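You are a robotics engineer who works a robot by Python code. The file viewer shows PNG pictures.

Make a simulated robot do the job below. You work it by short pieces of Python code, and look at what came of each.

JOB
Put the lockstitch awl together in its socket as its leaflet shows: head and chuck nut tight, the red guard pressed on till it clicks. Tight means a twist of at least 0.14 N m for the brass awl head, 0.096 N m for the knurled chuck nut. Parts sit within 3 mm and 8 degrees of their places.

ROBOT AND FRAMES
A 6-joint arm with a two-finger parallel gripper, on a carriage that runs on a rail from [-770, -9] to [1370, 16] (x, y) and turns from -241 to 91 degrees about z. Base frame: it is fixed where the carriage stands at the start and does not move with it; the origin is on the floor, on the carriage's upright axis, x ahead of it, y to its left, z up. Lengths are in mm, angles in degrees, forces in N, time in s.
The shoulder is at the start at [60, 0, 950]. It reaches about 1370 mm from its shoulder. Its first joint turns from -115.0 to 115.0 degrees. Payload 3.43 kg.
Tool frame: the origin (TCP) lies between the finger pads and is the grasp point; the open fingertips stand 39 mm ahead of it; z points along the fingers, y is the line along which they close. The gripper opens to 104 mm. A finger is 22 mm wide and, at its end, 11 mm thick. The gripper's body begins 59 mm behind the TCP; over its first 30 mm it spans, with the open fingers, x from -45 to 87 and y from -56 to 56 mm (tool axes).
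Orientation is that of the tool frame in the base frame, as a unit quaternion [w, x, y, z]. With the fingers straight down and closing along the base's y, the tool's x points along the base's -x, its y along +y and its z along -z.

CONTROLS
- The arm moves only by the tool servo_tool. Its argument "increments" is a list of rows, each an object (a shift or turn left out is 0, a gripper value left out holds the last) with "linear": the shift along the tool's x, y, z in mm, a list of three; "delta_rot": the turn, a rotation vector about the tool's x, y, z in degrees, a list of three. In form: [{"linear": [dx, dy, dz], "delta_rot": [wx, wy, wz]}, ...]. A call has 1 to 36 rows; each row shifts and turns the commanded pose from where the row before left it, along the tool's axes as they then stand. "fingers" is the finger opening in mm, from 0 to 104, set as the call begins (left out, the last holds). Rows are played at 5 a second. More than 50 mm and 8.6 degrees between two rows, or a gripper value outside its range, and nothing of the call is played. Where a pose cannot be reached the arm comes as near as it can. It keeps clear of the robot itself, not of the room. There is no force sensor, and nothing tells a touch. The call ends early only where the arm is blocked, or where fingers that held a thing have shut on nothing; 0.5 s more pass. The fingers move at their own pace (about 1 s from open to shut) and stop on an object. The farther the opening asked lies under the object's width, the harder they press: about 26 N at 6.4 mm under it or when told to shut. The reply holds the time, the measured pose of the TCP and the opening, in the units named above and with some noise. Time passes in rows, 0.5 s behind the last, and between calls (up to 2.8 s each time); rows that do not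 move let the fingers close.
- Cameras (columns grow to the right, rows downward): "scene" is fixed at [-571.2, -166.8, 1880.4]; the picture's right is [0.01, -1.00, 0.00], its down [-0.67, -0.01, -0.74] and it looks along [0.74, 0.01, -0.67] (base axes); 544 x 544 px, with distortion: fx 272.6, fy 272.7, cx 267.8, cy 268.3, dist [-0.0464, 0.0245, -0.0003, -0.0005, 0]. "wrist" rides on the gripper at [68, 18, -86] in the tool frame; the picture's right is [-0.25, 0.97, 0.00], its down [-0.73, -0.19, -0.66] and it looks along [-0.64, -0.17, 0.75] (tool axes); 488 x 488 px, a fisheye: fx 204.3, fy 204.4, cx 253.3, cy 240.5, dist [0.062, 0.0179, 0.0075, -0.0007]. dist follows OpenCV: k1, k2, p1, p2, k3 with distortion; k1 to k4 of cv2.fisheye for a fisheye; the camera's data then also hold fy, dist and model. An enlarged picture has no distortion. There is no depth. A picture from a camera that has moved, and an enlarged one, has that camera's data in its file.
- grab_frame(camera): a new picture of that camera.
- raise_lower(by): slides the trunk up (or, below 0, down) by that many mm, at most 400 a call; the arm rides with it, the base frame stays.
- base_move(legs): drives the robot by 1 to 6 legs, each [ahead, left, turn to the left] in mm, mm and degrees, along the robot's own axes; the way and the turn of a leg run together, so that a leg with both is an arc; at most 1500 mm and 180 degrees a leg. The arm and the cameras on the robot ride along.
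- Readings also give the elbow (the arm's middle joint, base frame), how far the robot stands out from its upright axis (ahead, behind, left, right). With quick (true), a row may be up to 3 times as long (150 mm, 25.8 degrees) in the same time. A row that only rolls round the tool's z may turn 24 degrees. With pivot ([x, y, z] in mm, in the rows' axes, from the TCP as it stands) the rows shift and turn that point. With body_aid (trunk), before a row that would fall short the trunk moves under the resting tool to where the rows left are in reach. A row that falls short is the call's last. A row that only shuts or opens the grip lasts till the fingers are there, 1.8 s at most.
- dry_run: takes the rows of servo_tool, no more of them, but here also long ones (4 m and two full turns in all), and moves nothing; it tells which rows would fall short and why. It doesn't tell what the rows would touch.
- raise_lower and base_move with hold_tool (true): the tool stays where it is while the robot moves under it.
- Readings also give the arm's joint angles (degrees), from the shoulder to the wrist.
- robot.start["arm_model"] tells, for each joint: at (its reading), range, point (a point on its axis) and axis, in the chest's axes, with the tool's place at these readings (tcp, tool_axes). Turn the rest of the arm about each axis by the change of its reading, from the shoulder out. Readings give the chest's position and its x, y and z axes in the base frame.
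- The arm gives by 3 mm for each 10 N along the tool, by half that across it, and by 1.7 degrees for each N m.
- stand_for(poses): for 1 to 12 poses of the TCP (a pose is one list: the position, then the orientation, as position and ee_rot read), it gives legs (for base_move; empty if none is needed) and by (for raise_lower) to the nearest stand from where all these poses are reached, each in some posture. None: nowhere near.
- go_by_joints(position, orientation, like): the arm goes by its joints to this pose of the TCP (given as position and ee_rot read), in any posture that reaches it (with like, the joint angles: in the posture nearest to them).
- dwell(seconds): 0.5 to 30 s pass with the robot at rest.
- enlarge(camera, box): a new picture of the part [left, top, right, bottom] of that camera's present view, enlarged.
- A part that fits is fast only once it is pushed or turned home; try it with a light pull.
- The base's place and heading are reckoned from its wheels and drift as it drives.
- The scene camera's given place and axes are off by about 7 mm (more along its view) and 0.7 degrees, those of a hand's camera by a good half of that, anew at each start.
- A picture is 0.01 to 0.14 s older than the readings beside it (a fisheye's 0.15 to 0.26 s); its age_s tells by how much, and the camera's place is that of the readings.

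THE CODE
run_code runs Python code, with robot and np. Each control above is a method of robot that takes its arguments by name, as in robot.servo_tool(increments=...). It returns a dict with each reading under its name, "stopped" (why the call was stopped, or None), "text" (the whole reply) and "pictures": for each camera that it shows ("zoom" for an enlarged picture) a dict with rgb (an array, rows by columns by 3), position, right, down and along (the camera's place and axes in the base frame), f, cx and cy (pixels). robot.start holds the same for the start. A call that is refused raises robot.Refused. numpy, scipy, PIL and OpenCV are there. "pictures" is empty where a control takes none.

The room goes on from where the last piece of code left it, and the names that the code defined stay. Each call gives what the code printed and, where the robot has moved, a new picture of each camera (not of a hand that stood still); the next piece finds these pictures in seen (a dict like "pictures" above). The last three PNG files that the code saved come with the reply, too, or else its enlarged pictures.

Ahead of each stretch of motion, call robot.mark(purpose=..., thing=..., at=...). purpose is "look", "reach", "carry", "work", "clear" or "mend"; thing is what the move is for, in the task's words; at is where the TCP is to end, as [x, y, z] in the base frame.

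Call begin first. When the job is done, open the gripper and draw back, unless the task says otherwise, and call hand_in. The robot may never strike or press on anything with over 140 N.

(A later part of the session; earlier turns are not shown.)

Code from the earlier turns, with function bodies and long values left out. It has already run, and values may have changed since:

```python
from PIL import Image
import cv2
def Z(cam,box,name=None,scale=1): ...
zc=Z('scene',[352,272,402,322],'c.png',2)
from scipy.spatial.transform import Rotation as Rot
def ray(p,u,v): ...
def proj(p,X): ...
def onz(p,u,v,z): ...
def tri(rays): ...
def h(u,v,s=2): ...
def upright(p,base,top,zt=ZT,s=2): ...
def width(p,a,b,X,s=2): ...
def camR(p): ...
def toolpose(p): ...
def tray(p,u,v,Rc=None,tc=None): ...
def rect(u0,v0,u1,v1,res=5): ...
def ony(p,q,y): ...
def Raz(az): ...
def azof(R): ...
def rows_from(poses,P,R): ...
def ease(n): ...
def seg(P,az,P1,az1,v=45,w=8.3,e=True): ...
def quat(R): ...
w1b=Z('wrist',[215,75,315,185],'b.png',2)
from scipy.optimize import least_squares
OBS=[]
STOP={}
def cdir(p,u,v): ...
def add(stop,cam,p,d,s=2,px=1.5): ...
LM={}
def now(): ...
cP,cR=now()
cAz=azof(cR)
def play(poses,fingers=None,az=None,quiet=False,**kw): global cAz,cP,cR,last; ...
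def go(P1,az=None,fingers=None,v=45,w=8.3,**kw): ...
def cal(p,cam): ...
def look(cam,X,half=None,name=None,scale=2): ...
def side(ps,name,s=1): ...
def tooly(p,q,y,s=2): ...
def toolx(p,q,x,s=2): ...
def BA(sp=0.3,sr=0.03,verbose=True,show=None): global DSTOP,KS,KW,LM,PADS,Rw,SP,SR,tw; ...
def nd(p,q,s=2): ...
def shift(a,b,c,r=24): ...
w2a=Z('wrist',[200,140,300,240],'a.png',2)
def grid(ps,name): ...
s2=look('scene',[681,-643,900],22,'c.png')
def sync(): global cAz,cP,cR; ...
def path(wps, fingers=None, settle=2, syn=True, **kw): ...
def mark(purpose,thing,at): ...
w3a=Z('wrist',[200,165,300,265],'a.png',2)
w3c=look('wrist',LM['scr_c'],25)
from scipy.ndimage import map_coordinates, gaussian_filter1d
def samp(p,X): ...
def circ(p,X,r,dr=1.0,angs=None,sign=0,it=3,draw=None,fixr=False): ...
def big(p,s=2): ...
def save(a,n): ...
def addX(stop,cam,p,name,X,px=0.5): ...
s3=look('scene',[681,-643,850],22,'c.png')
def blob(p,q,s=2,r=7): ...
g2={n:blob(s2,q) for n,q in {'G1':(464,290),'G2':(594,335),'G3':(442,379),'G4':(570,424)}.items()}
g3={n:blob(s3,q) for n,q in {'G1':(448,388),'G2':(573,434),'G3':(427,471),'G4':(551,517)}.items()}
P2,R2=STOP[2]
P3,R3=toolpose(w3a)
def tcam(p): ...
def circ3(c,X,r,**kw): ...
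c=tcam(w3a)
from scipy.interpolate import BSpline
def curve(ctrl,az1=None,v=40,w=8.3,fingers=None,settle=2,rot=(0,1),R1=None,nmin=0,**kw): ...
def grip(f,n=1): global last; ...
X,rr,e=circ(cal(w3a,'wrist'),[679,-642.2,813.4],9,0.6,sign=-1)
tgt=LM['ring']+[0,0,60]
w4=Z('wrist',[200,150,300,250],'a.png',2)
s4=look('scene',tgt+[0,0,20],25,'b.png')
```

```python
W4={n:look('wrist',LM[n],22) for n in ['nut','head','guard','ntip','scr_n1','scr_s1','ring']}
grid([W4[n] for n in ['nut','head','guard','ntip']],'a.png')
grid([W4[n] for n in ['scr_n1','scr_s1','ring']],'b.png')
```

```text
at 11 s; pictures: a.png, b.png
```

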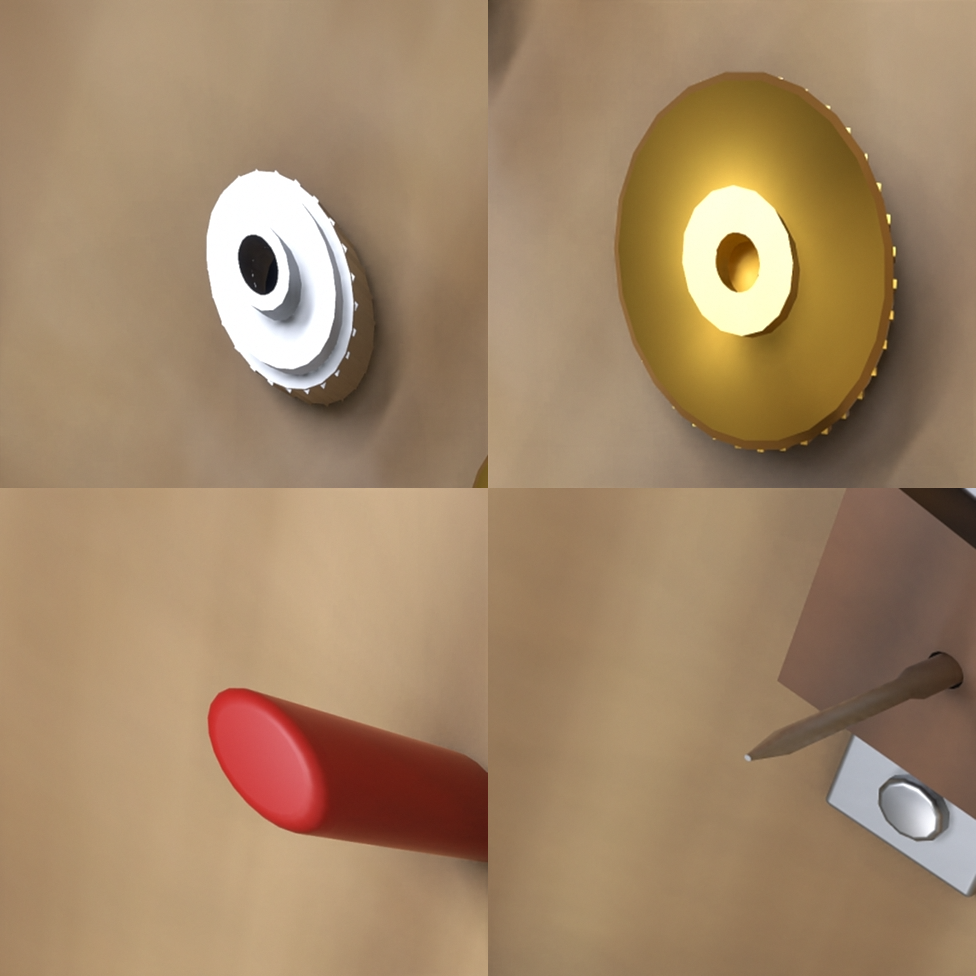

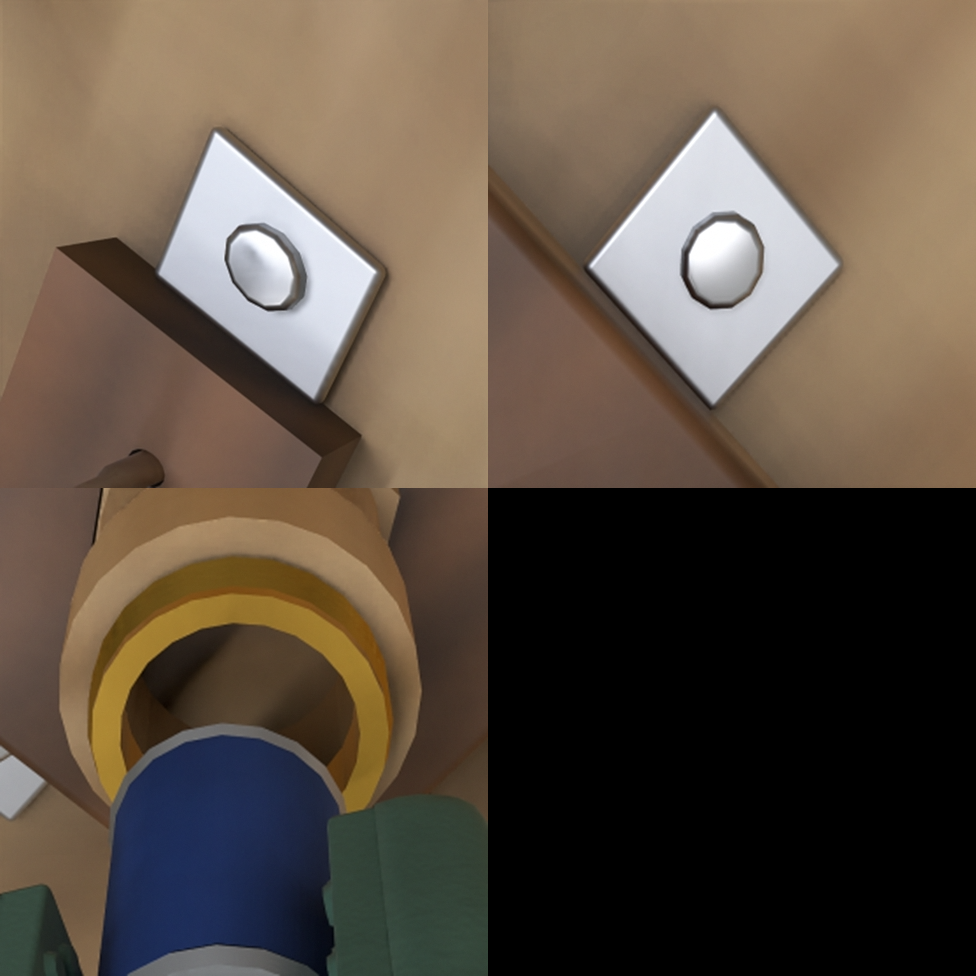

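```python
def rng(c,half,st=4): return np.arange(c-half,c+half+1,st)
add(4,'wrist',W4['nut'],{'nut':(258,264)},s=1,px=1)
add(4,'wrist',W4['head'],{'head':(738-488,262)},s=1,px=1)
add(4,'wrist',W4['guard'],{'guard':(261,761-488)},s=1,px=3)
add(4,'wrist',W4['ntip'],{'ntip':(747.5-488,758-488),'scr_n2':(909-488,809-488)},s=1,px=1.5)
add(4,'wrist',W4['scr_n1'],{'scr_n1':(260,268)},s=1,px=1.5)
add(4,'wrist',W4['scr_s1'],{'scr_s1':(724-488,264)},s=1,px=1.5)
c=cal(W4['ring'],'wrist'); d1=big(c)
X,rr,e=circ(c,onz(c,240,733-488,868),9.8,1.0,angs=rng(42,110),sign=1,draw=d1); print(X,rr,e); addX(4,'wrist',W4['ring'],'ring',X,1.5)
g4={n:blob(s4,q) for n,q in {'G1':(528,413),'G2':(669,464),'G3':(493,494),'G4':(631,545)}.items()}
add(4,'scene',s4,g4,s=1,px=0.4)
OBS[:]=[o for o in OBS if not (o[0]==2 and o[1]=='scene')]; add(2,'scene',s2,g2,s=1,px=0.4)
BA(sp=0.7,sr=0.1)
def pose_of(stop):
    P,R=STOP[stop]; D=DSTOP[stop]; return P+D[:3],Rot.from_rotvec(D[3:],degrees=True).as_matrix()@R
def calP(p,PR):
    P,R=PR; M=R@Rw; q=dict(p); q.update(position=P+R@tw,right=M[:,0],down=M[:,1],along=M[:,2]); return q
PR=pose_of(4); print(PR[0],Rot.from_matrix(PR[1]@Raz(57).T).as_rotvec(degrees=True))
c=calP(w4,PR); d1=big(c)
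print('ring in',circ(c,LM['ring'],9.8,.7,angs=rng(42,110),sign=1,draw=d1))
print('ring out',circ(c,LM['ring'],12.2,.5,angs=rng(42,130),sign=-1,draw=d1))
Xt,e=circ3(c,onz(c,*h(501,733),PR[0][2]-12.5),9.0,sign=-1,angs=rng(135,140),draw=d1); print('bob top',Xt,e)
print('bob bottom',circ(c,Xt-[0,0,32.3],9.5,1.0,angs=rng(42,65),sign=-1,draw=d1))
c3=calP(w3a,pose_of(3)); print('bob bottom on bench',circ(c3,LM['bob']-[0,0,32.3],9.5,1.0,angs=rng(42,65),sign=-1))
print('tips',toolx(w4,(315,541),PADS[0]),toolx(w4,(605,474),PADS[0]))
save(d1,'a.png')
```

```text
[ 447.97 -808.92  868.  ] 10.423579257728612 0.020738060604987396
cost 18.999436588664874 n 61
wrist [ 0.03  0.26  0.07  1.34  1.69 -0.99] [0.09 0.11 0.11 0.34 0.31 1.04]
scene [ 0.17 -0.24  0.18  5.91 -3.3  -1.51] pad [ 10.62  39.11 -29.68] K% [-0. -0.  0.  0.  0. -0.] [0. 0. 0. 0. 0. 0.]
G1 [  14.22  -56.05 -103.15] [0.64 2.75 2.29]
G2 [ -15.73  -56.59 -103.48] [0.62 2.76 2.29]
G3 [ 14.21 -56.67 -79.07] [0.6  2.63 2.24]
G4 [-15.75 -56.93 -79.2 ] [0.58 2.64 2.24]
bob [ 679.37 -641.42  813.64] [0.44 0.49 1.22]
cork [ 936.85 -654.22  820.21] [1.51 0.87 1.84]
guard [ 428.92 -650.34  828.38] [0.72 0.61 1.21]
head [ 495.06 -743.9   823.89] [0.55 0.56 1.24]
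ntip [ 387.36 -699.34  844.64] [0.75 0.64 1.23]
nut [ 489.9  -693.28  803.91] [0.57 0.56 1.25]
ring [ 448.58 -808.67  869.38] [0.65 0.66 1.24]
scr_c [ 711.47 -776.32  785.37] [0.53 0.72 1.3 ]
scr_n1 [ 417.76 -699.2   786.1 ] [0.7  0.64 1.32]
scr_n2 [ 357.7  -699.75  785.37] [0.83 0.72 1.33]
scr_s1 [ 500.47 -808.49  785.65] [0.63 0.67 1.33]
stip [ 852.65 -625.09  800.26] [0.96 0.7  1.63]
[]
[[ 0.54 -0.12  0.06 -0.01 -0.02  0.07]
 [-0.73  0.28  0.47  0.01  0.1  -0.02]
 [ 0.45 -0.5   0.38 -0.07  0.04 -0.04]
 [ 0.06  0.45 -0.28  0.05 -0.    0.05]
 [ 0.04 -0.17 -0.57 -0.03 -0.05 -0.01]]
[ 446.5  -808.99  927.85] [-0.03 -0.48  0.18]
ring in (array([ 448.6 , -808.59,  869.38]), np.float64(10.267692069025427), 0.019443894989770172)
ring out (array([ 448.6 , -808.61,  869.38]), np.float64(12.751520275984209), 0.04044374462605482)
bob top [ 445.84 -809.66  915.02] 0.03405415256773736
bob bottom (array([ 446.51, -809.28,  882.72]), np.float64(9.749067146656124), 0.03081294943857582)
bob bottom on bench (array([ 679.65, -641.14,  781.34]), np.float64(9.769741985554022), 0.026532494300241183)
tips [ 10.62 -10.18  23.48] [10.62 10.02 23.34]
at 11 s; pictures: a.png
```

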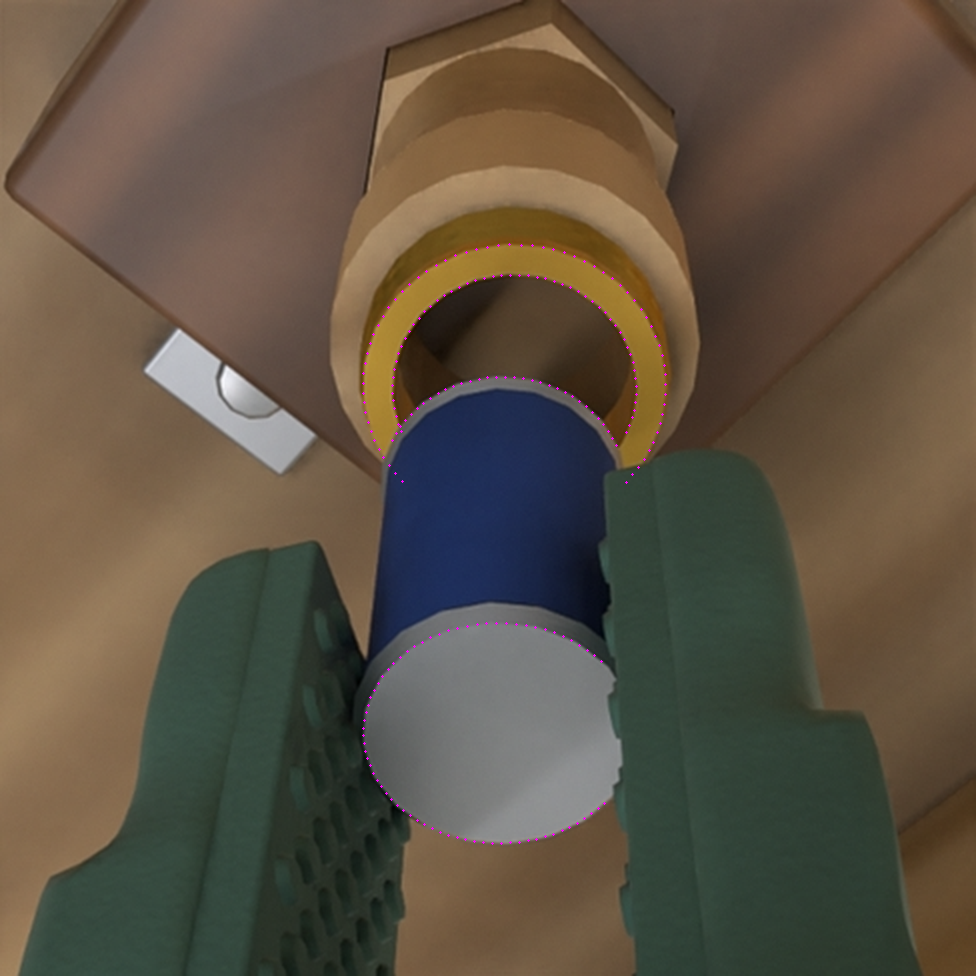

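```python
from scipy.spatial.transform import Slerp
def setpose(PR):
    global cP,cR,cAz
    cP,cR=np.array(PR[0]),np.array(PR[1]); a=azof(cR); cAz=a+360*round((cAz-a)/360)
def fine(P1,R1=None,n=3,settle=2,fingers=None,**kw):
    R1=cR if R1 is None else R1; P1=np.array(P1,float)
    rv=Rot.from_matrix(R1@cR.T).as_rotvec()
    ps=[(cP+(P1-cP)*s,Rot.from_rotvec(rv*s).as_matrix()@cR) for s in ease(n)]
    return play(ps+[ps[-1]]*settle,fingers,**kw)
setpose(PR)
foot=cR.T@(np.array([446.25,-809.55,882.3])-cP); print(foot)
RING=np.array([448.6,-808.6,869.4])
tgt=RING+[0,0,2.5]-Raz(57)@foot
mark('carry','bobbin',tgt)
r=fine(tgt,Raz(57),3)
w5=Z('wrist',[215,150,285,220]); s5=look('scene',tgt+[0,0,20],25,'b.png')
c=calP(w5,(cP,cR)); d1=big(c)
print('ring out',circ(c,RING,12.75,1.2,angs=rng(42,110),sign=-1,draw=d1))
print('bob bottom',circ(c,cP+cR@foot+[.28,.28,.4],9.75,.5,angs=rng(42,65),sign=0,draw=d1)); save(d1,'a.png')
def gerr(s,PR,ns=('G1','G2','G3','G4')):
    c=cal(s,'scene'); E=[]; g={}
    for n in ns:
        X=PR[0]+PR[1]@LM[n]; q=blob(s,proj(c,X),s=1); g[n]=q; o,d=ray(c,*q); E.append(o+d*((X-o)@d)-X)
    return np.array(E),g
print(gerr(s5,(cP,cR))[0])
```

```text
[-0.79 -0.24 45.54]
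t 12.2 stop None cmd [ 449.23 -808.06  917.44] cam-cmd [1.43 1.07 0.43] read-cmd [ 2.07  1.16 -0.34] rot err [ 0.01  0.19 -0.38] open 18.9 j [15.7, 43.3, 0.0, 91.2, -0.2, 45.7, 61.7] chest [-0.2, 0.2, 949.7]
ring out (array([ 448.25, -809.79,  869.4 ]), np.float64(12.64188077554843), 0.03447915681176994)
bob bottom (array([ 448.86, -808.37,  872.3 ]), np.float64(9.782079204582006), 0.03396740003414678)
[[1.98 2.35 0.63]
 [1.97 2.43 0.46]
 [2.09 2.39 0.71]
 [1.98 2.46 0.43]]
at 12 s; pictures: scene, wrist, b.png, a.png
```

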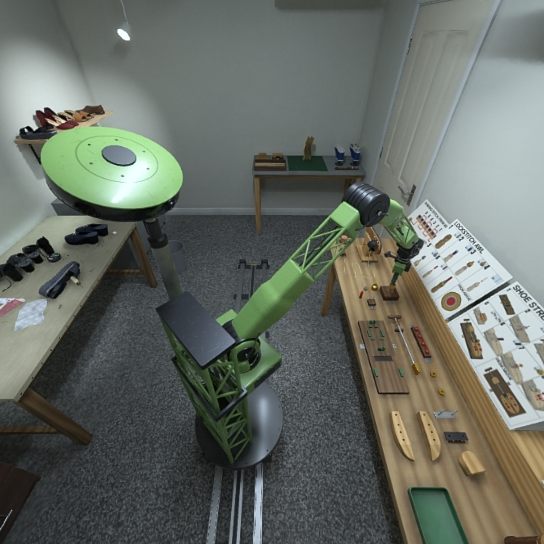

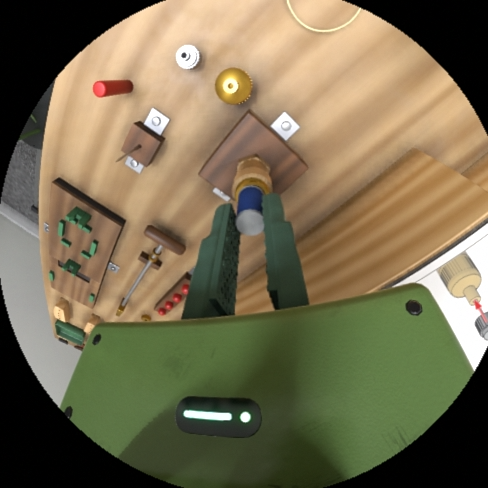

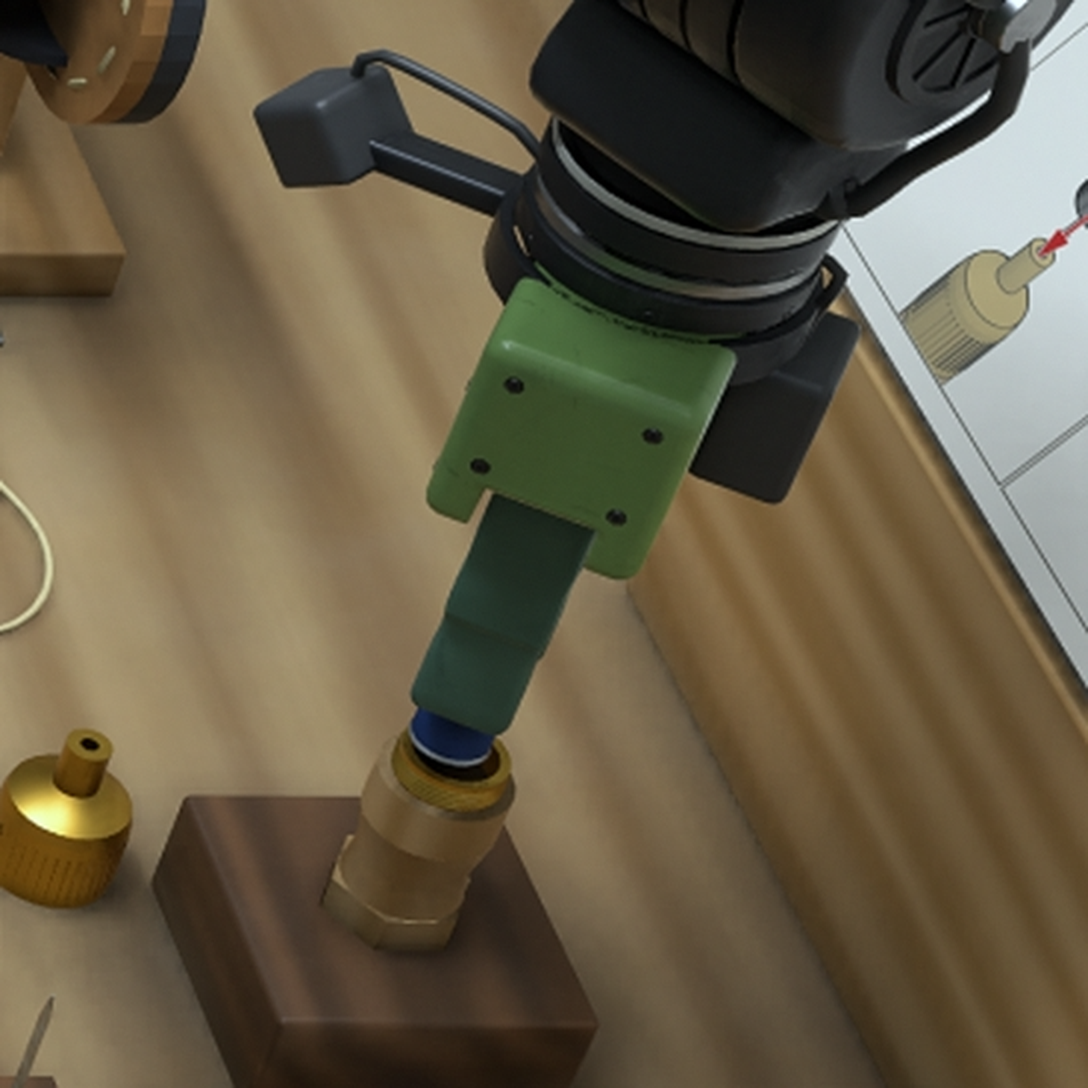

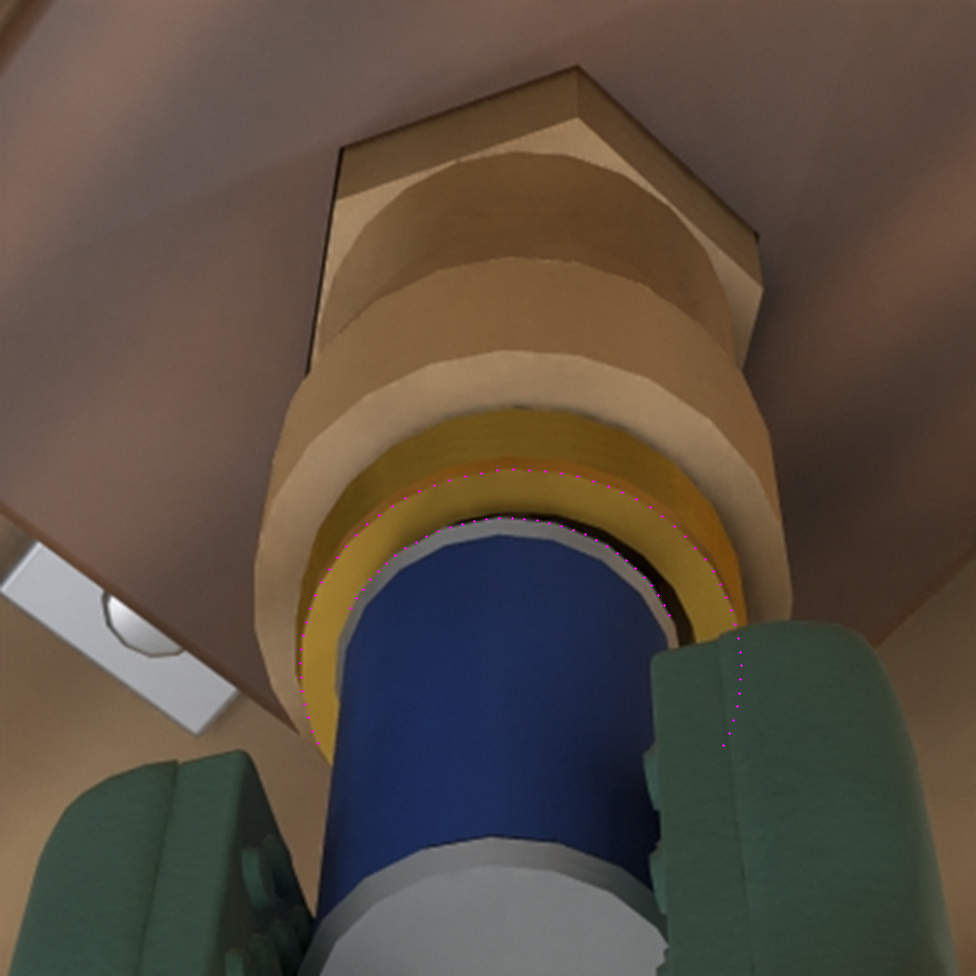

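```python
def ortho(c,X,half=20,res=6):
    t=(np.arange(2*half*res)+.5)/res-half
    G=np.stack([X[0]+t[None,:]+0*t[:,None],X[1]+t[:,None]+0*t[None,:],np.full((len(t),len(t)),X[2])],-1)
    return samp(c,G)
def gm(I):
    I=cv2.GaussianBlur(np.log(I+20).astype(np.float32),(0,0),1.5)
    g=np.sqrt((cv2.Sobel(I,cv2.CV_32F,1,0)**2+cv2.Sobel(I,cv2.CV_32F,0,1)**2).sum(2)); return np.sqrt(g+1e-3)
def wlook(X,PR,mm=22,name=None):
    p=calP(robot.start['pictures']['wrist'],PR)
    q=proj(p,np.array(X)+np.array([[a,b,0] for a in(-mm,mm) for b in(-mm,mm)])); c=(q.min(0)+q.max(0))/2; hf=max((q.max(0)-q.min(0)).max()/2,15)
    if c.min()-hf<0 or c.max()+hf>487: return None
    return Z('wrist',[int(c[0]-hf),int(c[1]-hf),int(c[0]+hf)+1,int(c[1]+hf)+1],name,2)
PR4=pose_of(4)
PATCH={}
for n in ['scr_n1','scr_s1']:
    X=LM[n]-[0,0,2.2]; PATCH[n]=(X,ortho(calP(W4[n],PR4),X,16))
PATCH['nut']=(LM['nut'].copy(),ortho(calP(W4['nut'],PR4),LM['nut'],5))
PATCH['head']=(LM['head'].copy(),ortho(calP(W4['head'],PR4),LM['head'],8))
def track(PR0=None,names=None,scene=True,extra=(),verbose=True):
    PR0=PR0 or now(); obs=[]
    for n in (names or PATCH):
        X,T=PATCH[n]; hf=T.shape[0]//12; p=wlook(X,PR0,hf+4)
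        if p is None: continue
        c=calP(p,PR0); I=ortho(c,X,hf+4)
        m=cv2.matchTemplate(gm(I),gm(T),cv2.TM_CCOEFF_NORMED); j,i=np.unravel_index(m.argmax(),m.shape)
        if min(i,j)==0 or max(i,j)==m.shape[0]-1 or m.max()<0.55: print('lost',n,m.max()); continue
        di=0.5*(m[j,i-1]-m[j,i+1])/(m[j,i-1]-2*m[j,i]+m[j,i+1]); dj=0.5*(m[j-1,i]-m[j+1,i])/(m[j-1,i]-2*m[j,i]+m[j+1,i])
        Xa=X+[(i+di)/6-4,(j+dj)/6-4,0]; v=camR(c).T@(Xa-c['position']); obs.append((n,X,v/np.linalg.norm(v),m.max()))
    obs+=list(extra); gs=[]
    if scene:
        s=look('scene',PR0[0]+PR0[1]@[0,-56,-90],17); E,g=gerr(s,PR0); gs=[(LM[n],)+ray(cal(s,'scene'),*q) for n,q in g.items()]
    def mk(x): return PR0[0]+x[:3],Rot.from_rotvec(x[3:],degrees=True).as_matrix()@PR0[1]
    def f(x):
        P,R=mk(x); res=[x[:3]/0.7,x[3:]/0.1]
        for n,X,c,q in obs:
            v=Rw.T@(R.T@(X-P)-tw); res.append((v-c*np.linalg.norm(v))/0.08)
        for G,o,d in gs: res.append(np.cross(P+R@G-o,d)/0.15)
        return np.concatenate(res)
    s=least_squares(f,np.zeros(6)); P,R=mk(s.x)
    if verbose: print('track',P,'tilt',Rot.from_matrix(R@Raz(cAz).T).as_rotvec(degrees=True)[:2],'az',round(azof(R),2),'d',s.x,'cost',round(2*s.cost,1),[(o[0],round(float(o[3]),2)) for o in obs])
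    return P,R
PR5=track()
c=calP(w5,PR5)
print('ring out',circ(c,RING,12.75,1.2,angs=rng(42,110),sign=-1),'foot',PR5[0]+PR5[1]@foot)
print('shoulder',circ(c,RING-[0,0,8.5],16.3,1.2,angs=rng(42,90),sign=-1),circ(calP(w4,PR4),RING-[0,0,8.5],16.3,1.2,angs=rng(42,90),sign=-1))
print(last['text'])
```

```text
track [ 450.31 -806.15  918.09] tilt [-0.19  0.28] az 56.68 d [-0.35  0.84  0.21 -0.2   0.09  0.06] cost 12.7 [('scr_n1', 0.99), ('scr_s1', 0.97), ('nut', 0.97), ('head', 0.98)]
ring out (array([ 448.82, -808.28,  869.4 ]), np.float64(12.722645875262966), 0.03920354351176769) foot [ 449.45 -806.84  872.55]
shoulder (array([ 448.57, -808.53,  860.9 ]), np.float64(16.195332133065964), 0.037429976278634314) (array([ 448.41, -808.77,  860.9 ]), np.float64(16.201159200303582), 0.02518370989591645)
time: 12.2
position: [451.3, -806.9, 917.1]
ee_rot: [-0.001, 0.88, 0.475, -0.001]
opening: 18.9
joint angles: [15.7, 43.3, 0.0, 91.2, -0.2, 45.7, 61.7]
elbow: [282.3, -489.8, 1418.3]
joints allow a turn about the tool's z of: [110.0, -230.0]
trunk travel left (down, up): [-565.0, 425.0]
robot x, y, heading: [0.2, 0.7, -46.2]
stands out: [1195.0, 783.0, 1257.0, 821.0]
chest position: [-0.2, 0.2, 949.7]
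chest axes: [[0.6937, -0.7203, 0.0], [0.7203, 0.6937, 0.0], [0.0, 0.0, 1.0]]
at 12 s; pictures: 170_zoom.png, 171_zoom.png, 173_zoom.png
```

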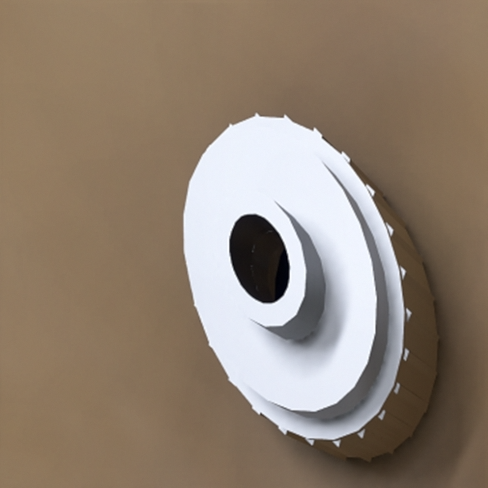

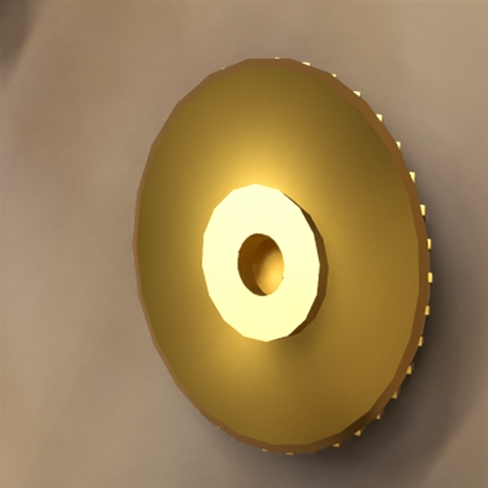

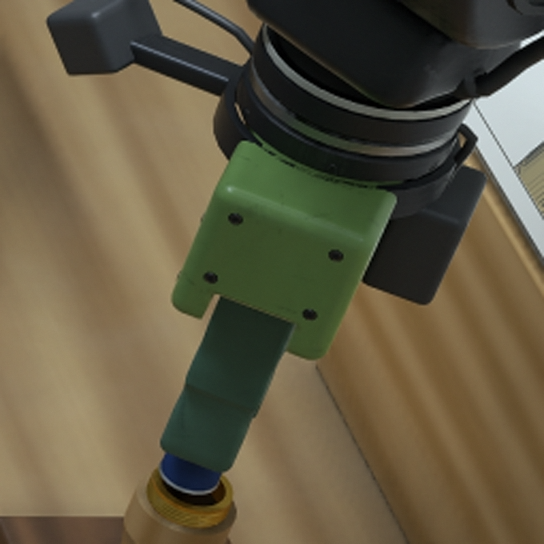

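```python
def nopic(): save(np.random.randint(0,255,(16,16,3)).astype(np.uint8),'none.png')
HIST=[]
def step(PR,d,rv=(0,0,0),n=2,settle=2,fingers=None,**tk):
    setpose(PR); R1=Rot.from_rotvec(rv,degrees=True).as_matrix()@cR
    fine(cP+d,R1,n,settle,fingers); Q=track(**tk)
    print('asked',np.array(d),np.array(rv),'got',Q[0]-PR[0],Rot.from_matrix(Q[1]@PR[1].T).as_rotvec(degrees=True)); HIST.append((PR,d,rv,Q)); return Q
d=np.array([-0.65,-1.5,-1.0]); mark('carry','bobbin',PR5[0]+d)
PR6=step(PR5,d)
w6=Z('wrist',[215,150,285,220],'a.png'); c=calP(w6,PR6)
print('ring out',circ(c,RING,12.75,1.0,angs=rng(42,100),sign=-1),'foot',PR6[0]+PR6[1]@foot)
```

```text
t 13.1 stop None cmd [ 449.66 -807.65  917.09] cam-cmd [ 0.43 -1.06 -0.02] read-cmd [-0.06 -2.35 -0.09] rot err [ 0.17 -0.12 -0.19] open 18.9 j [15.9, 43.4, 0.0, 90.9, -0.2, 45.8, 61.6] chest [-0.2, 0.2, 949.7]
track [ 450.03 -807.99  916.48] tilt [0.02 0.2 ] az 56.7 d [-0.07  0.72 -0.59  0.04  0.03  0.21] cost 14.1 [('scr_n1', 0.98), ('scr_s1', 0.97), ('nut', 0.97), ('head', 0.97)]
asked [-0.65 -1.5  -1.  ] [0 0 0] got [-0.28 -1.84 -1.61] [ 0.21 -0.09  0.02]
ring out (array([ 448.76, -808.77,  869.4 ]), np.float64(12.787691491229255), 0.04222206444689647) foot [ 449.24 -808.51  870.94]
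at 13 s; pictures: scene, wrist, a.png
```

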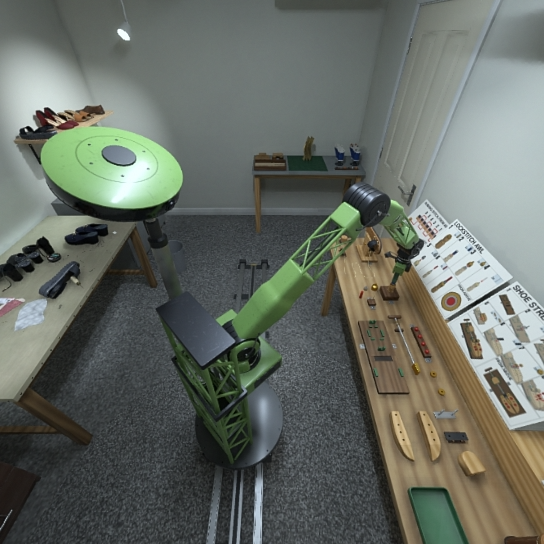

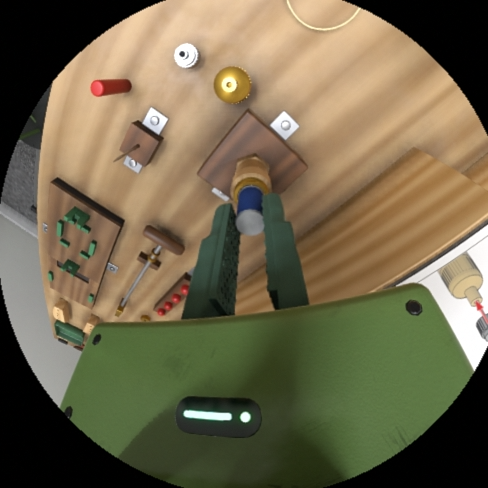

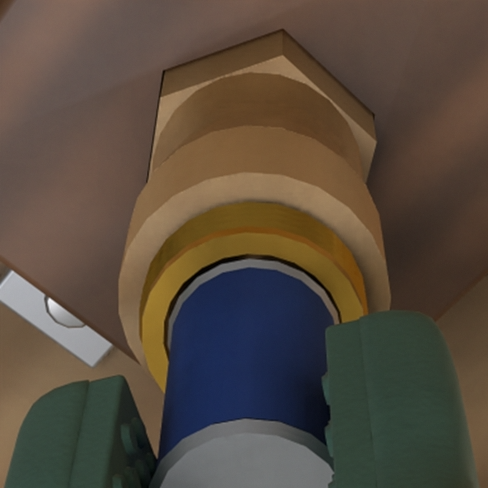

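```python
def rel(ds,settle=2,fingers=None,daz=None,**kw):
    # cumulative shifts (base axes) and turns about the vertical from the present commanded pose
    daz=[0]*len(ds) if daz is None else daz
    ps=[(cP+np.array(d,float),Rot.from_euler('z',a,degrees=True).as_matrix()@cR) for d,a in zip(ds,daz)]
    return play(ps+[ps[-1]]*settle,fingers,cAz+daz[-1],**kw)
setpose(PR6); mark('carry','bobbin',cP+[-.4,-.2,-8])
rel([[-.4,-.2,-.7],[-.4,-.2,-2],[-.4,-.2,-4.5],[-.4,-.2,-8]])
PR7=track()
w7=Z('wrist',[200,150,300,250],'a.png'); c=calP(w7,PR7)
print('top',circ3(c,PR7[0]+PR7[1]@[-.8,-.2,12.8],9.0,sign=-1,angs=rng(135,140)),'foot',PR7[0]+PR7[1]@foot)
```

```text
t 14.4 stop None cmd [ 449.63 -808.19  908.48] cam-cmd [ 0.53 -1.67  0.24] read-cmd [ 0.27 -2.11 -0.68] rot err [-0.09 -0.02 -0.13] open 18.9 j [15.9, 43.9, 0.0, 91.2, -0.2, 45.0, 61.6] chest [-0.2, 0.2, 949.7]
track [ 449.38 -808.37  908.86] tilt [-0.18  0.08] az 56.68 d [-0.78  1.5   0.14 -0.11 -0.09  0.11] cost 14.2 [('scr_n1', 0.98), ('scr_s1', 0.98), ('nut', 0.96), ('head', 0.97)]
top (array([ 448.8, -808.9,  896.4]), 0.020920288659263875) foot [ 448.68 -809.04  863.32]
at 14 s; pictures: scene, wrist, a.png
```

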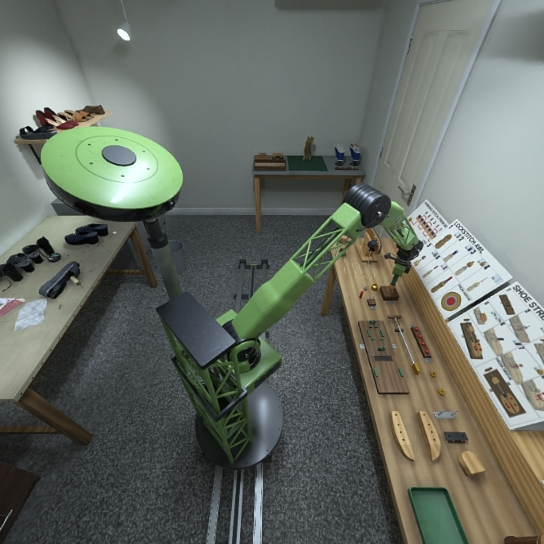

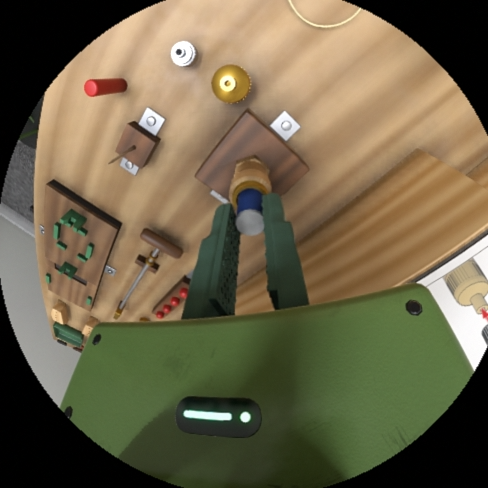

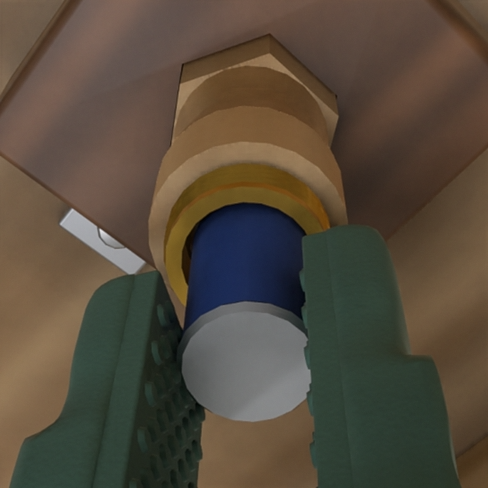

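```python
setpose(PR7); mark('carry','bobbin',cP+[0,.2,-13.7])
rel([[0,.1,-4],[0,.2,-9],[0,.2,-12.5],[0,.2,-13.7]],settle=0)
mark('clear','bobbin',cP+[0,0,20]); grip(25)
Z('wrist',[200,150,300,250],'a.png')
tgt=np.array([LM['head'][0],LM['head'][1],814.5]); mark('reach','brass awl head',tgt)
r=curve([[450,-807.5,930],[tgt[0],tgt[1],920],[tgt[0],tgt[1],860],tgt],57,v=25,fingers=46)
PR8=now()
w8=Z('wrist',[195,160,315,280],'b.png',2); s8=look('scene',tgt+[-10,-20,30],25,'c.png')
```

```text
t 15.7 stop None cmd [ 449.38 -808.17  895.16] cam-cmd [-0.06 -0.26  0.01] read-cmd [-0.18 -1.33 -2.26] rot err [ 0.2   0.11 -0.11] open 18.9 j [15.9, 44.5, 0.0, 91.8, -0.2, 43.8, 61.6] chest [-0.2, 0.2, 949.7]
t 16.2 open 24.9 None [ 449.32 -808.34  895.27]
t 18.7 stop None cmd [ 495.06 -743.9   814.5 ] cam-cmd [ 1.29 -0.03 -0.72] read-cmd [ 1.74 -3.   -2.6 ] rot err [-0.11  0.2   0.11] open 46.3 j [11.0, 47.5, 0.0, 98.3, -0.2, 34.2, 66.1] chest [-0.2, 0.2, 949.7]
at 19 s; pictures: scene, wrist, a.png, b.png, c.png
```

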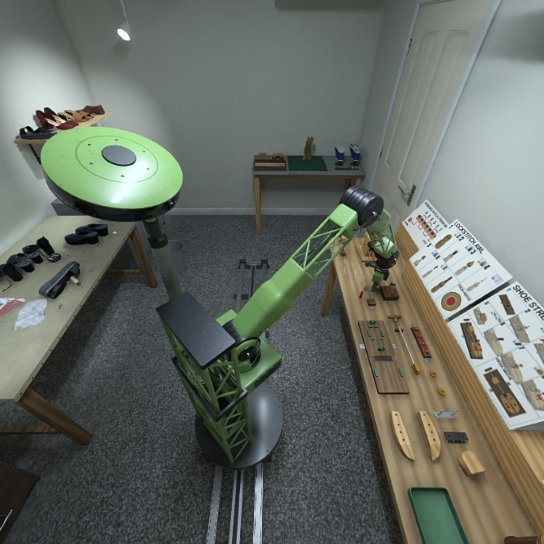

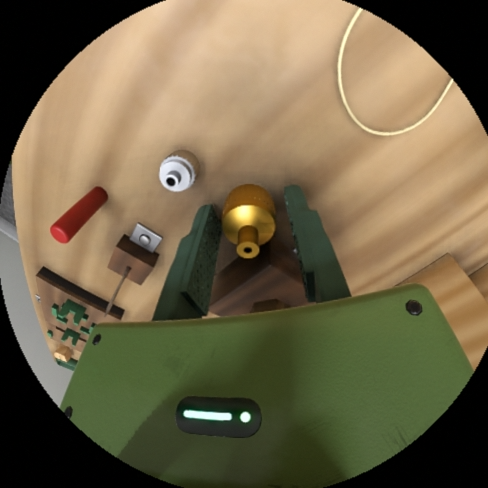

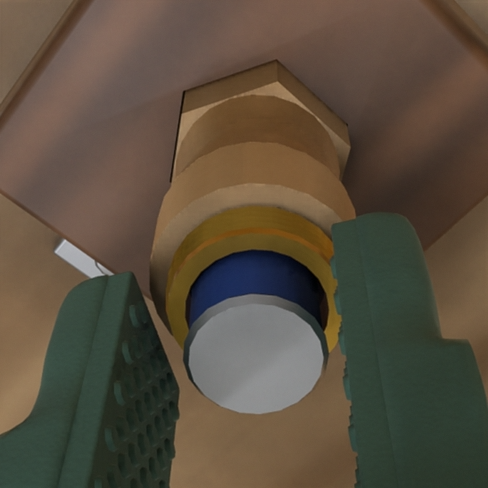

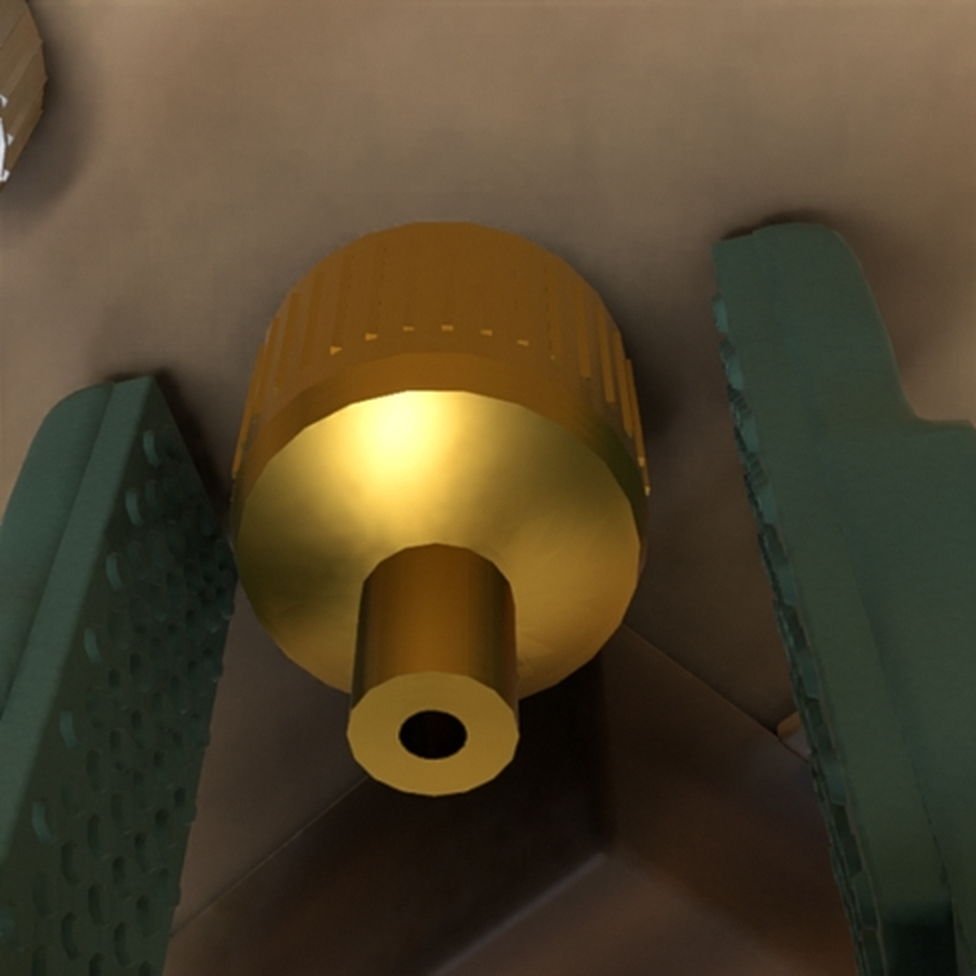

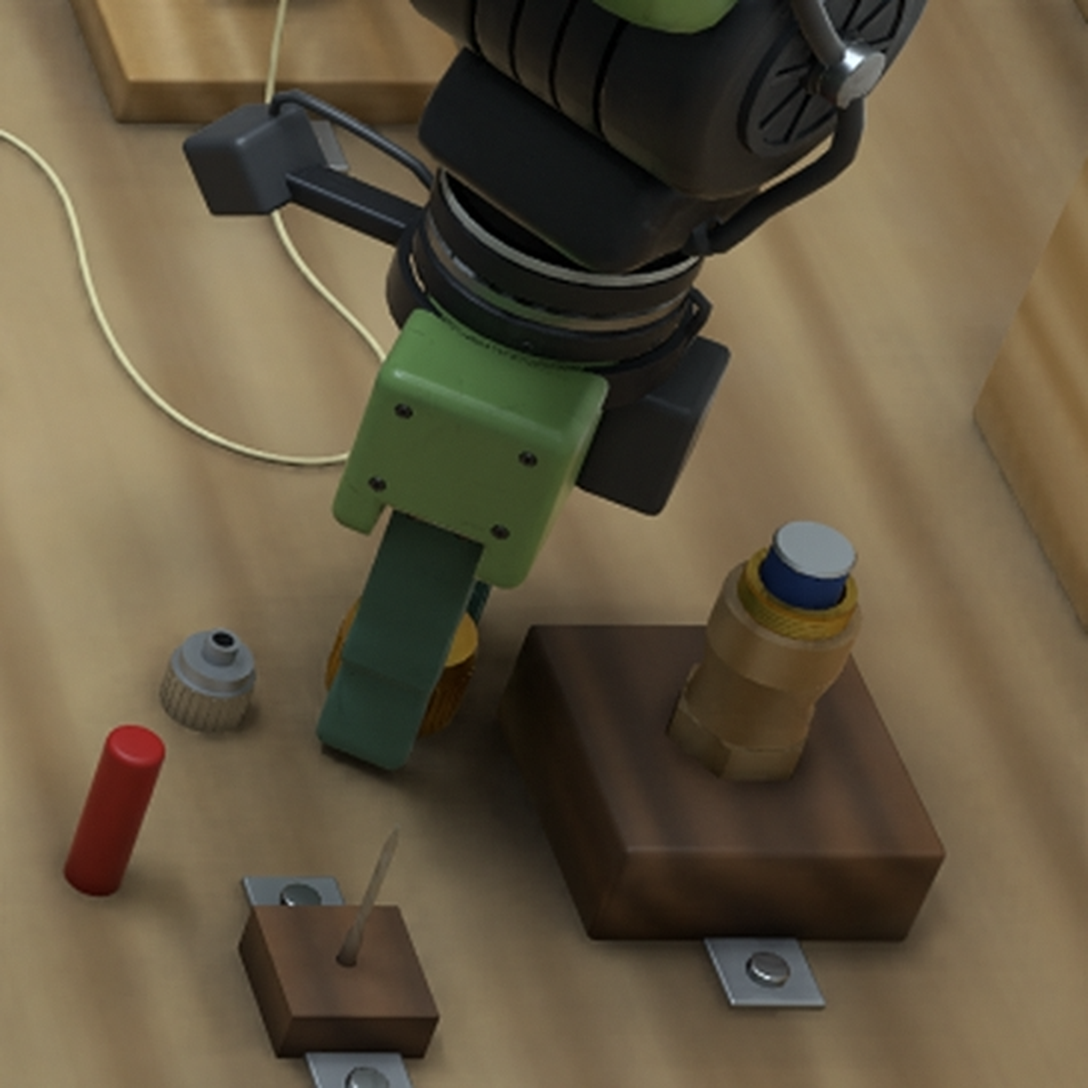

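```python
W8={n:look('wrist',LM[n]+dz,hf) for n,dz,hf in [('nut',[0,0,-8],26),('guard',[0,0,-24],35),('ntip',[0,0,-24],28),('scr_n1',0,22)]}
grid([W8[n] for n in ['nut','guard','ntip','scr_n1']],'a.png')
c=calP(W4['head'],PR4); print('stem from above',circ(c,LM['head'],5.6,.6,sign=-1),circ(c,LM['head'],2.3,.6,sign=1))
c=calP(w8,PR8); X=onz(c,*h(433,734),LM['head'][2]); print(circ(c,X,5.6,.6,sign=-1),circ(c,X,2.3,.6,sign=1))
print('bottom',circ(c,[X[0],X[1],781.3],16.8,1.2,angs=rng(42,55),sign=0))
print('cone',circ(c,[X[0],X[1],806.3],15.8,1.2,angs=rng(42,150),sign=-1))
print(gerr(s8,PR8)[0].mean(0))
```

```text
stem from above (array([ 494.98, -743.84,  823.89]), np.float64(5.78186641927982), 0.03250650760772533) (array([ 494.98, -743.85,  823.89]), np.float64(2.305545150011345), 0.01643561428618945)
(array([ 494.7 , -743.68,  823.89]), np.float64(5.8369293797777075), 0.033251500970648884) (array([ 494.71, -743.66,  823.89]), np.float64(2.329086857478615), 0.0186508304093147)
bottom (array([ 495.55, -742.99,  781.3 ]), np.float64(16.272923294316875), 0.028270288956100842)
cone (array([ 495.6, -742.9,  806.3]), np.float64(15.332491407077649), 0.03943674178165324)
[-0.16  0.19 -0.27]
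at 19 s; pictures: a.png
```

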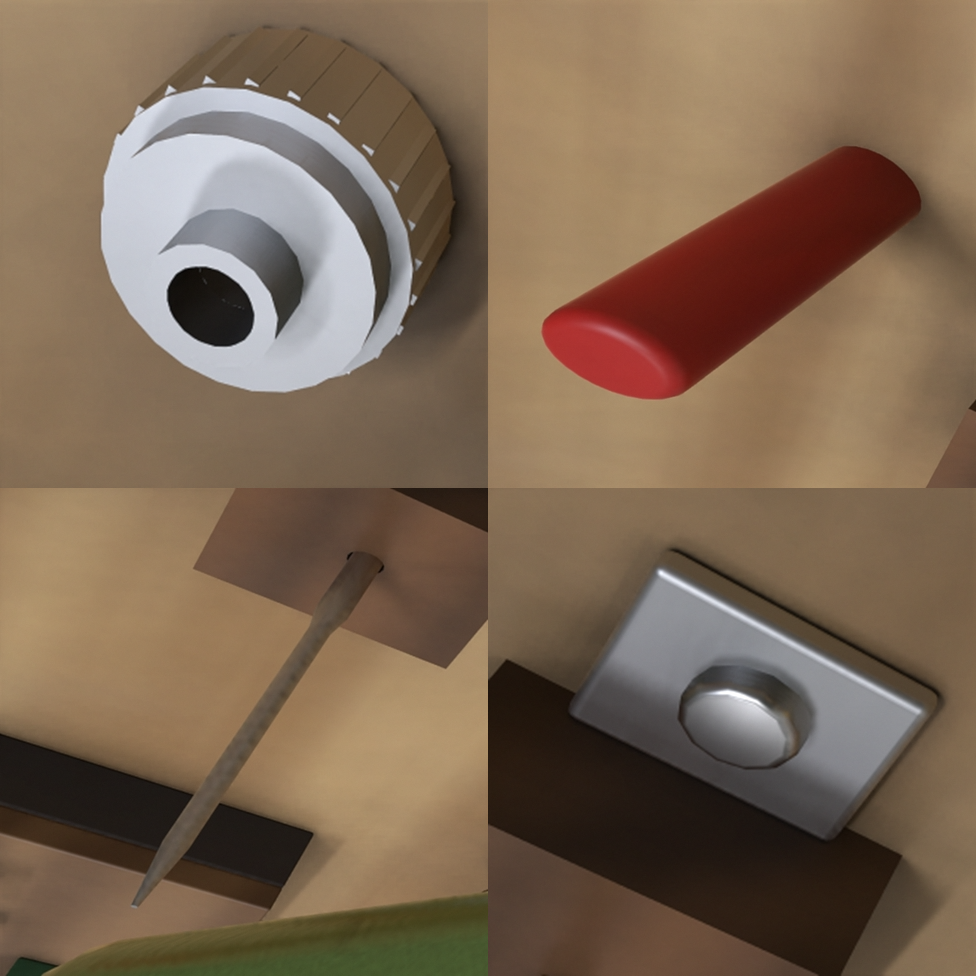

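```python
add(8,'wrist',w8,{'head':tuple(proj(calP(w8,PR8),[494.7,-743.67,823.89]))},s=1,px=0.5)
add(8,'wrist',W8['nut'],{'nut':(209.5,306.5)},s=1,px=1)
add(8,'wrist',W8['guard'],{'guard':(609-488,364)},s=1,px=3)
add(8,'wrist',W8['ntip'],{'ntip':(135,907-488),'nb1':(193,568-488),'nb2':(445.5,668.5-488)},s=1,px=1)
add(8,'wrist',W8['scr_n1'],{'scr_n1':(734-488,732-488)},s=1,px=3)
add(4,'wrist',W4['ntip'],{'nb1':(777-488,680-488)},s=1,px=1)
add(0,'scene',zc,{'nb1':(378,694),'nb2':(525,696)},px=2)
add(8,'scene',s8,gerr(s8,PR8)[1],s=1,px=0.4)
BA(sp=0.7,sr=0.1,show=['nut','guard','head','ring','ntip','nb1','nb2','scr_n1','scr_n2','scr_s1','G1','G4'])
PR4=pose_of(4); PR8=pose_of(8)
def remake():
    for n in ['scr_n1','scr_s1']:
        X=LM[n]-[0,0,2.2]; PATCH[n]=(X,ortho(calP(W4[n],PR4),X,16))
    PATCH['nut']=(LM['nut'].copy(),ortho(calP(W4['nut'],PR4),LM['nut'],5))
remake(); PATCH.pop('head')
def axc(c,XY,z,r,dr=1.0,**kw):
    # a circle on a known upright axis: gives its height and radius
    X,rr,e=circ(c,[XY[0],XY[1],z],r,dr,**kw); o=c['position']; u=(X-o)[:2]; k=((np.array(XY[:2])-o[:2])@u)/(u@u)
    return o+(X-o)*k,round(float(rr*k),2),round(e,3)
c=calP(W4['head'],PR4); print('stem from above',circ(c,LM['head'],5.8,.6,sign=-1),circ(c,LM['head'],2.3,.6,sign=1))
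c=calP(w8,PR8); print(circ(c,LM['head'],5.8,.6,sign=-1))
print('bottom',axc(c,LM['head'],780.3,16.4,angs=rng(42,55)),'cone',axc(c,LM['head'],804.5,15.6,angs=rng(42,150),sign=-1))
c=calP(W8['nut'],PR8); a=np.degrees(np.arctan2(*(c['position']-LM['nut'])[1::-1])); d1=big(c,1)
print('nut hole',circ(c,LM['nut'],2.7,.6,sign=1,draw=d1),'\nspigot',axc(c,LM['nut'],LM['nut'][2],4.2,.5,angs=rng(a,70),sign=-1,draw=d1),'\nshoulder',axc(c,LM['nut'],LM['nut'][2]-6,9.3,.8,angs=list(rng(a,60))+list(rng(a+180,50)),sign=-1,draw=d1),'\nknurl top',axc(c,LM['nut'],LM['nut'][2]-9,10.8,.6,angs=rng(a,100),sign=-1,draw=d1),'\nbottom',axc(c,LM['nut'],780.5,10.8,.8,angs=rng(a,60),draw=d1))
save(d1,'a.png')
print('head in tool',PR8[1].T@(LM['head']-PR8[0]),PR8[0],Rot.from_matrix(PR8[1]@Raz(57).T).as_rotvec(degrees=True))
print('tips',toolx(w8,(153,375),PADS[0]),toolx(w8,(714,242),PADS[0]))
c=calP(w4,PR4); print('ring',circ(c,LM['ring'],12.75,.5,angs=rng(42,130),sign=-1),axc(c,LM['ring'],860.9,16.2,angs=rng(42,90),sign=-1))
c=cal(s8,'scene'); print('bobbin top',tri([ray(c,*h(815,548)),(LM['ring'],np.array([0,0,1.]))]))
```

```text
cost 25.069702168043513 n 75
wrist [ 0.05  0.31  0.09  1.19  1.76 -0.97] [0.09 0.1  0.1  0.32 0.3  1.03]
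scene [ 0.14 -0.21  0.15  6.9  -1.95 -0.98] pad [ 10.59  39.12 -29.66] K% [-0. -0.  0.  0. -0.  0.] [0. 0. 0. 0. 0. 0.]
G1 [  14.65  -55.58 -102.73] [0.54 2.45 2.17]
G4 [-15.31 -56.46 -78.78] [0.51 2.41 2.14]
guard [ 428.91 -650.12  828.64] [0.63 0.52 1.16]
head [ 495.08 -743.65  823.93] [0.47 0.48 1.15]
nb1 [ 369.57 -681.24  796.15] [0.7  0.57 1.21]
nb2 [ 369.77 -717.11  796.18] [0.8  0.59 1.22]
ntip [ 387.38 -699.06  845.04] [0.65 0.54 1.15]
nut [ 489.96 -692.94  804.  ] [0.49 0.46 1.18]
ring [ 448.57 -808.48  869.55] [0.57 0.58 1.19]
scr_n1 [ 417.75 -698.79  786.29] [0.62 0.54 1.22]
scr_n2 [ 357.7  -699.38  785.63] [0.74 0.62 1.27]
scr_s1 [ 500.46 -808.2   785.74] [0.55 0.59 1.29]
[]
[[ 0.6  -0.08 -0.03  0.   -0.03  0.07]
 [-0.58  0.38  0.43  0.01  0.1  -0.03]
 [ 0.37 -0.51  0.5  -0.07  0.06 -0.04]
 [-0.07  0.46 -0.16  0.07  0.    0.06]
 [ 0.01 -0.08 -0.38  0.04 -0.06 -0.03]
 [ 0.07 -0.21 -0.37 -0.07 -0.01  0.02]]
stem from above (array([ 494.99, -743.59,  823.93]), np.float64(5.789209534096963), 0.03231384559475181) (array([ 495.  , -743.6 ,  823.93]), np.float64(2.3082774477243087), 0.01613861483532686)
(array([ 495.08, -743.66,  823.93]), np.float64(5.8004012931563445), 0.01895856000726326)
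bottom (array([ 495.1 , -743.69,  779.81]), 16.42, 0.02) cone (array([ 495.07, -743.65,  804.91]), 15.49, 0.04)
nut hole (array([ 490.  , -692.99,  804.  ]), np.float64(2.726544577042859), 0.0010677204158220377) 
spigot (array([ 489.96, -692.99,  803.9 ]), 4.17, 0.018) 
shoulder (array([ 489.96, -693.01,  797.95]), 9.02, 0.018) 
knurl top (array([ 489.96, -693.01,  793.48]), 10.51, 0.026) 
bottom (array([ 489.96, -692.92,  780.44]), 10.71, 0.064)
head in tool [ -0.37  -1.4  -10.51] [ 496.42 -744.14  813.42] [-0.18  0.19  0.13]
tips [ 10.59 -24.01  28.87] [10.59 24.15 28.76]
ring (array([ 448.57, -808.44,  869.55]), np.float64(12.742376758125044), 0.03658133565950372) (array([ 448.54, -808.46,  861.54]), 16.15, 0.036)
bobbin top (array([ 448.68, -808.3 ,  880.26]), [0.22, 0.22])
at 19 s; pictures: a.png
```

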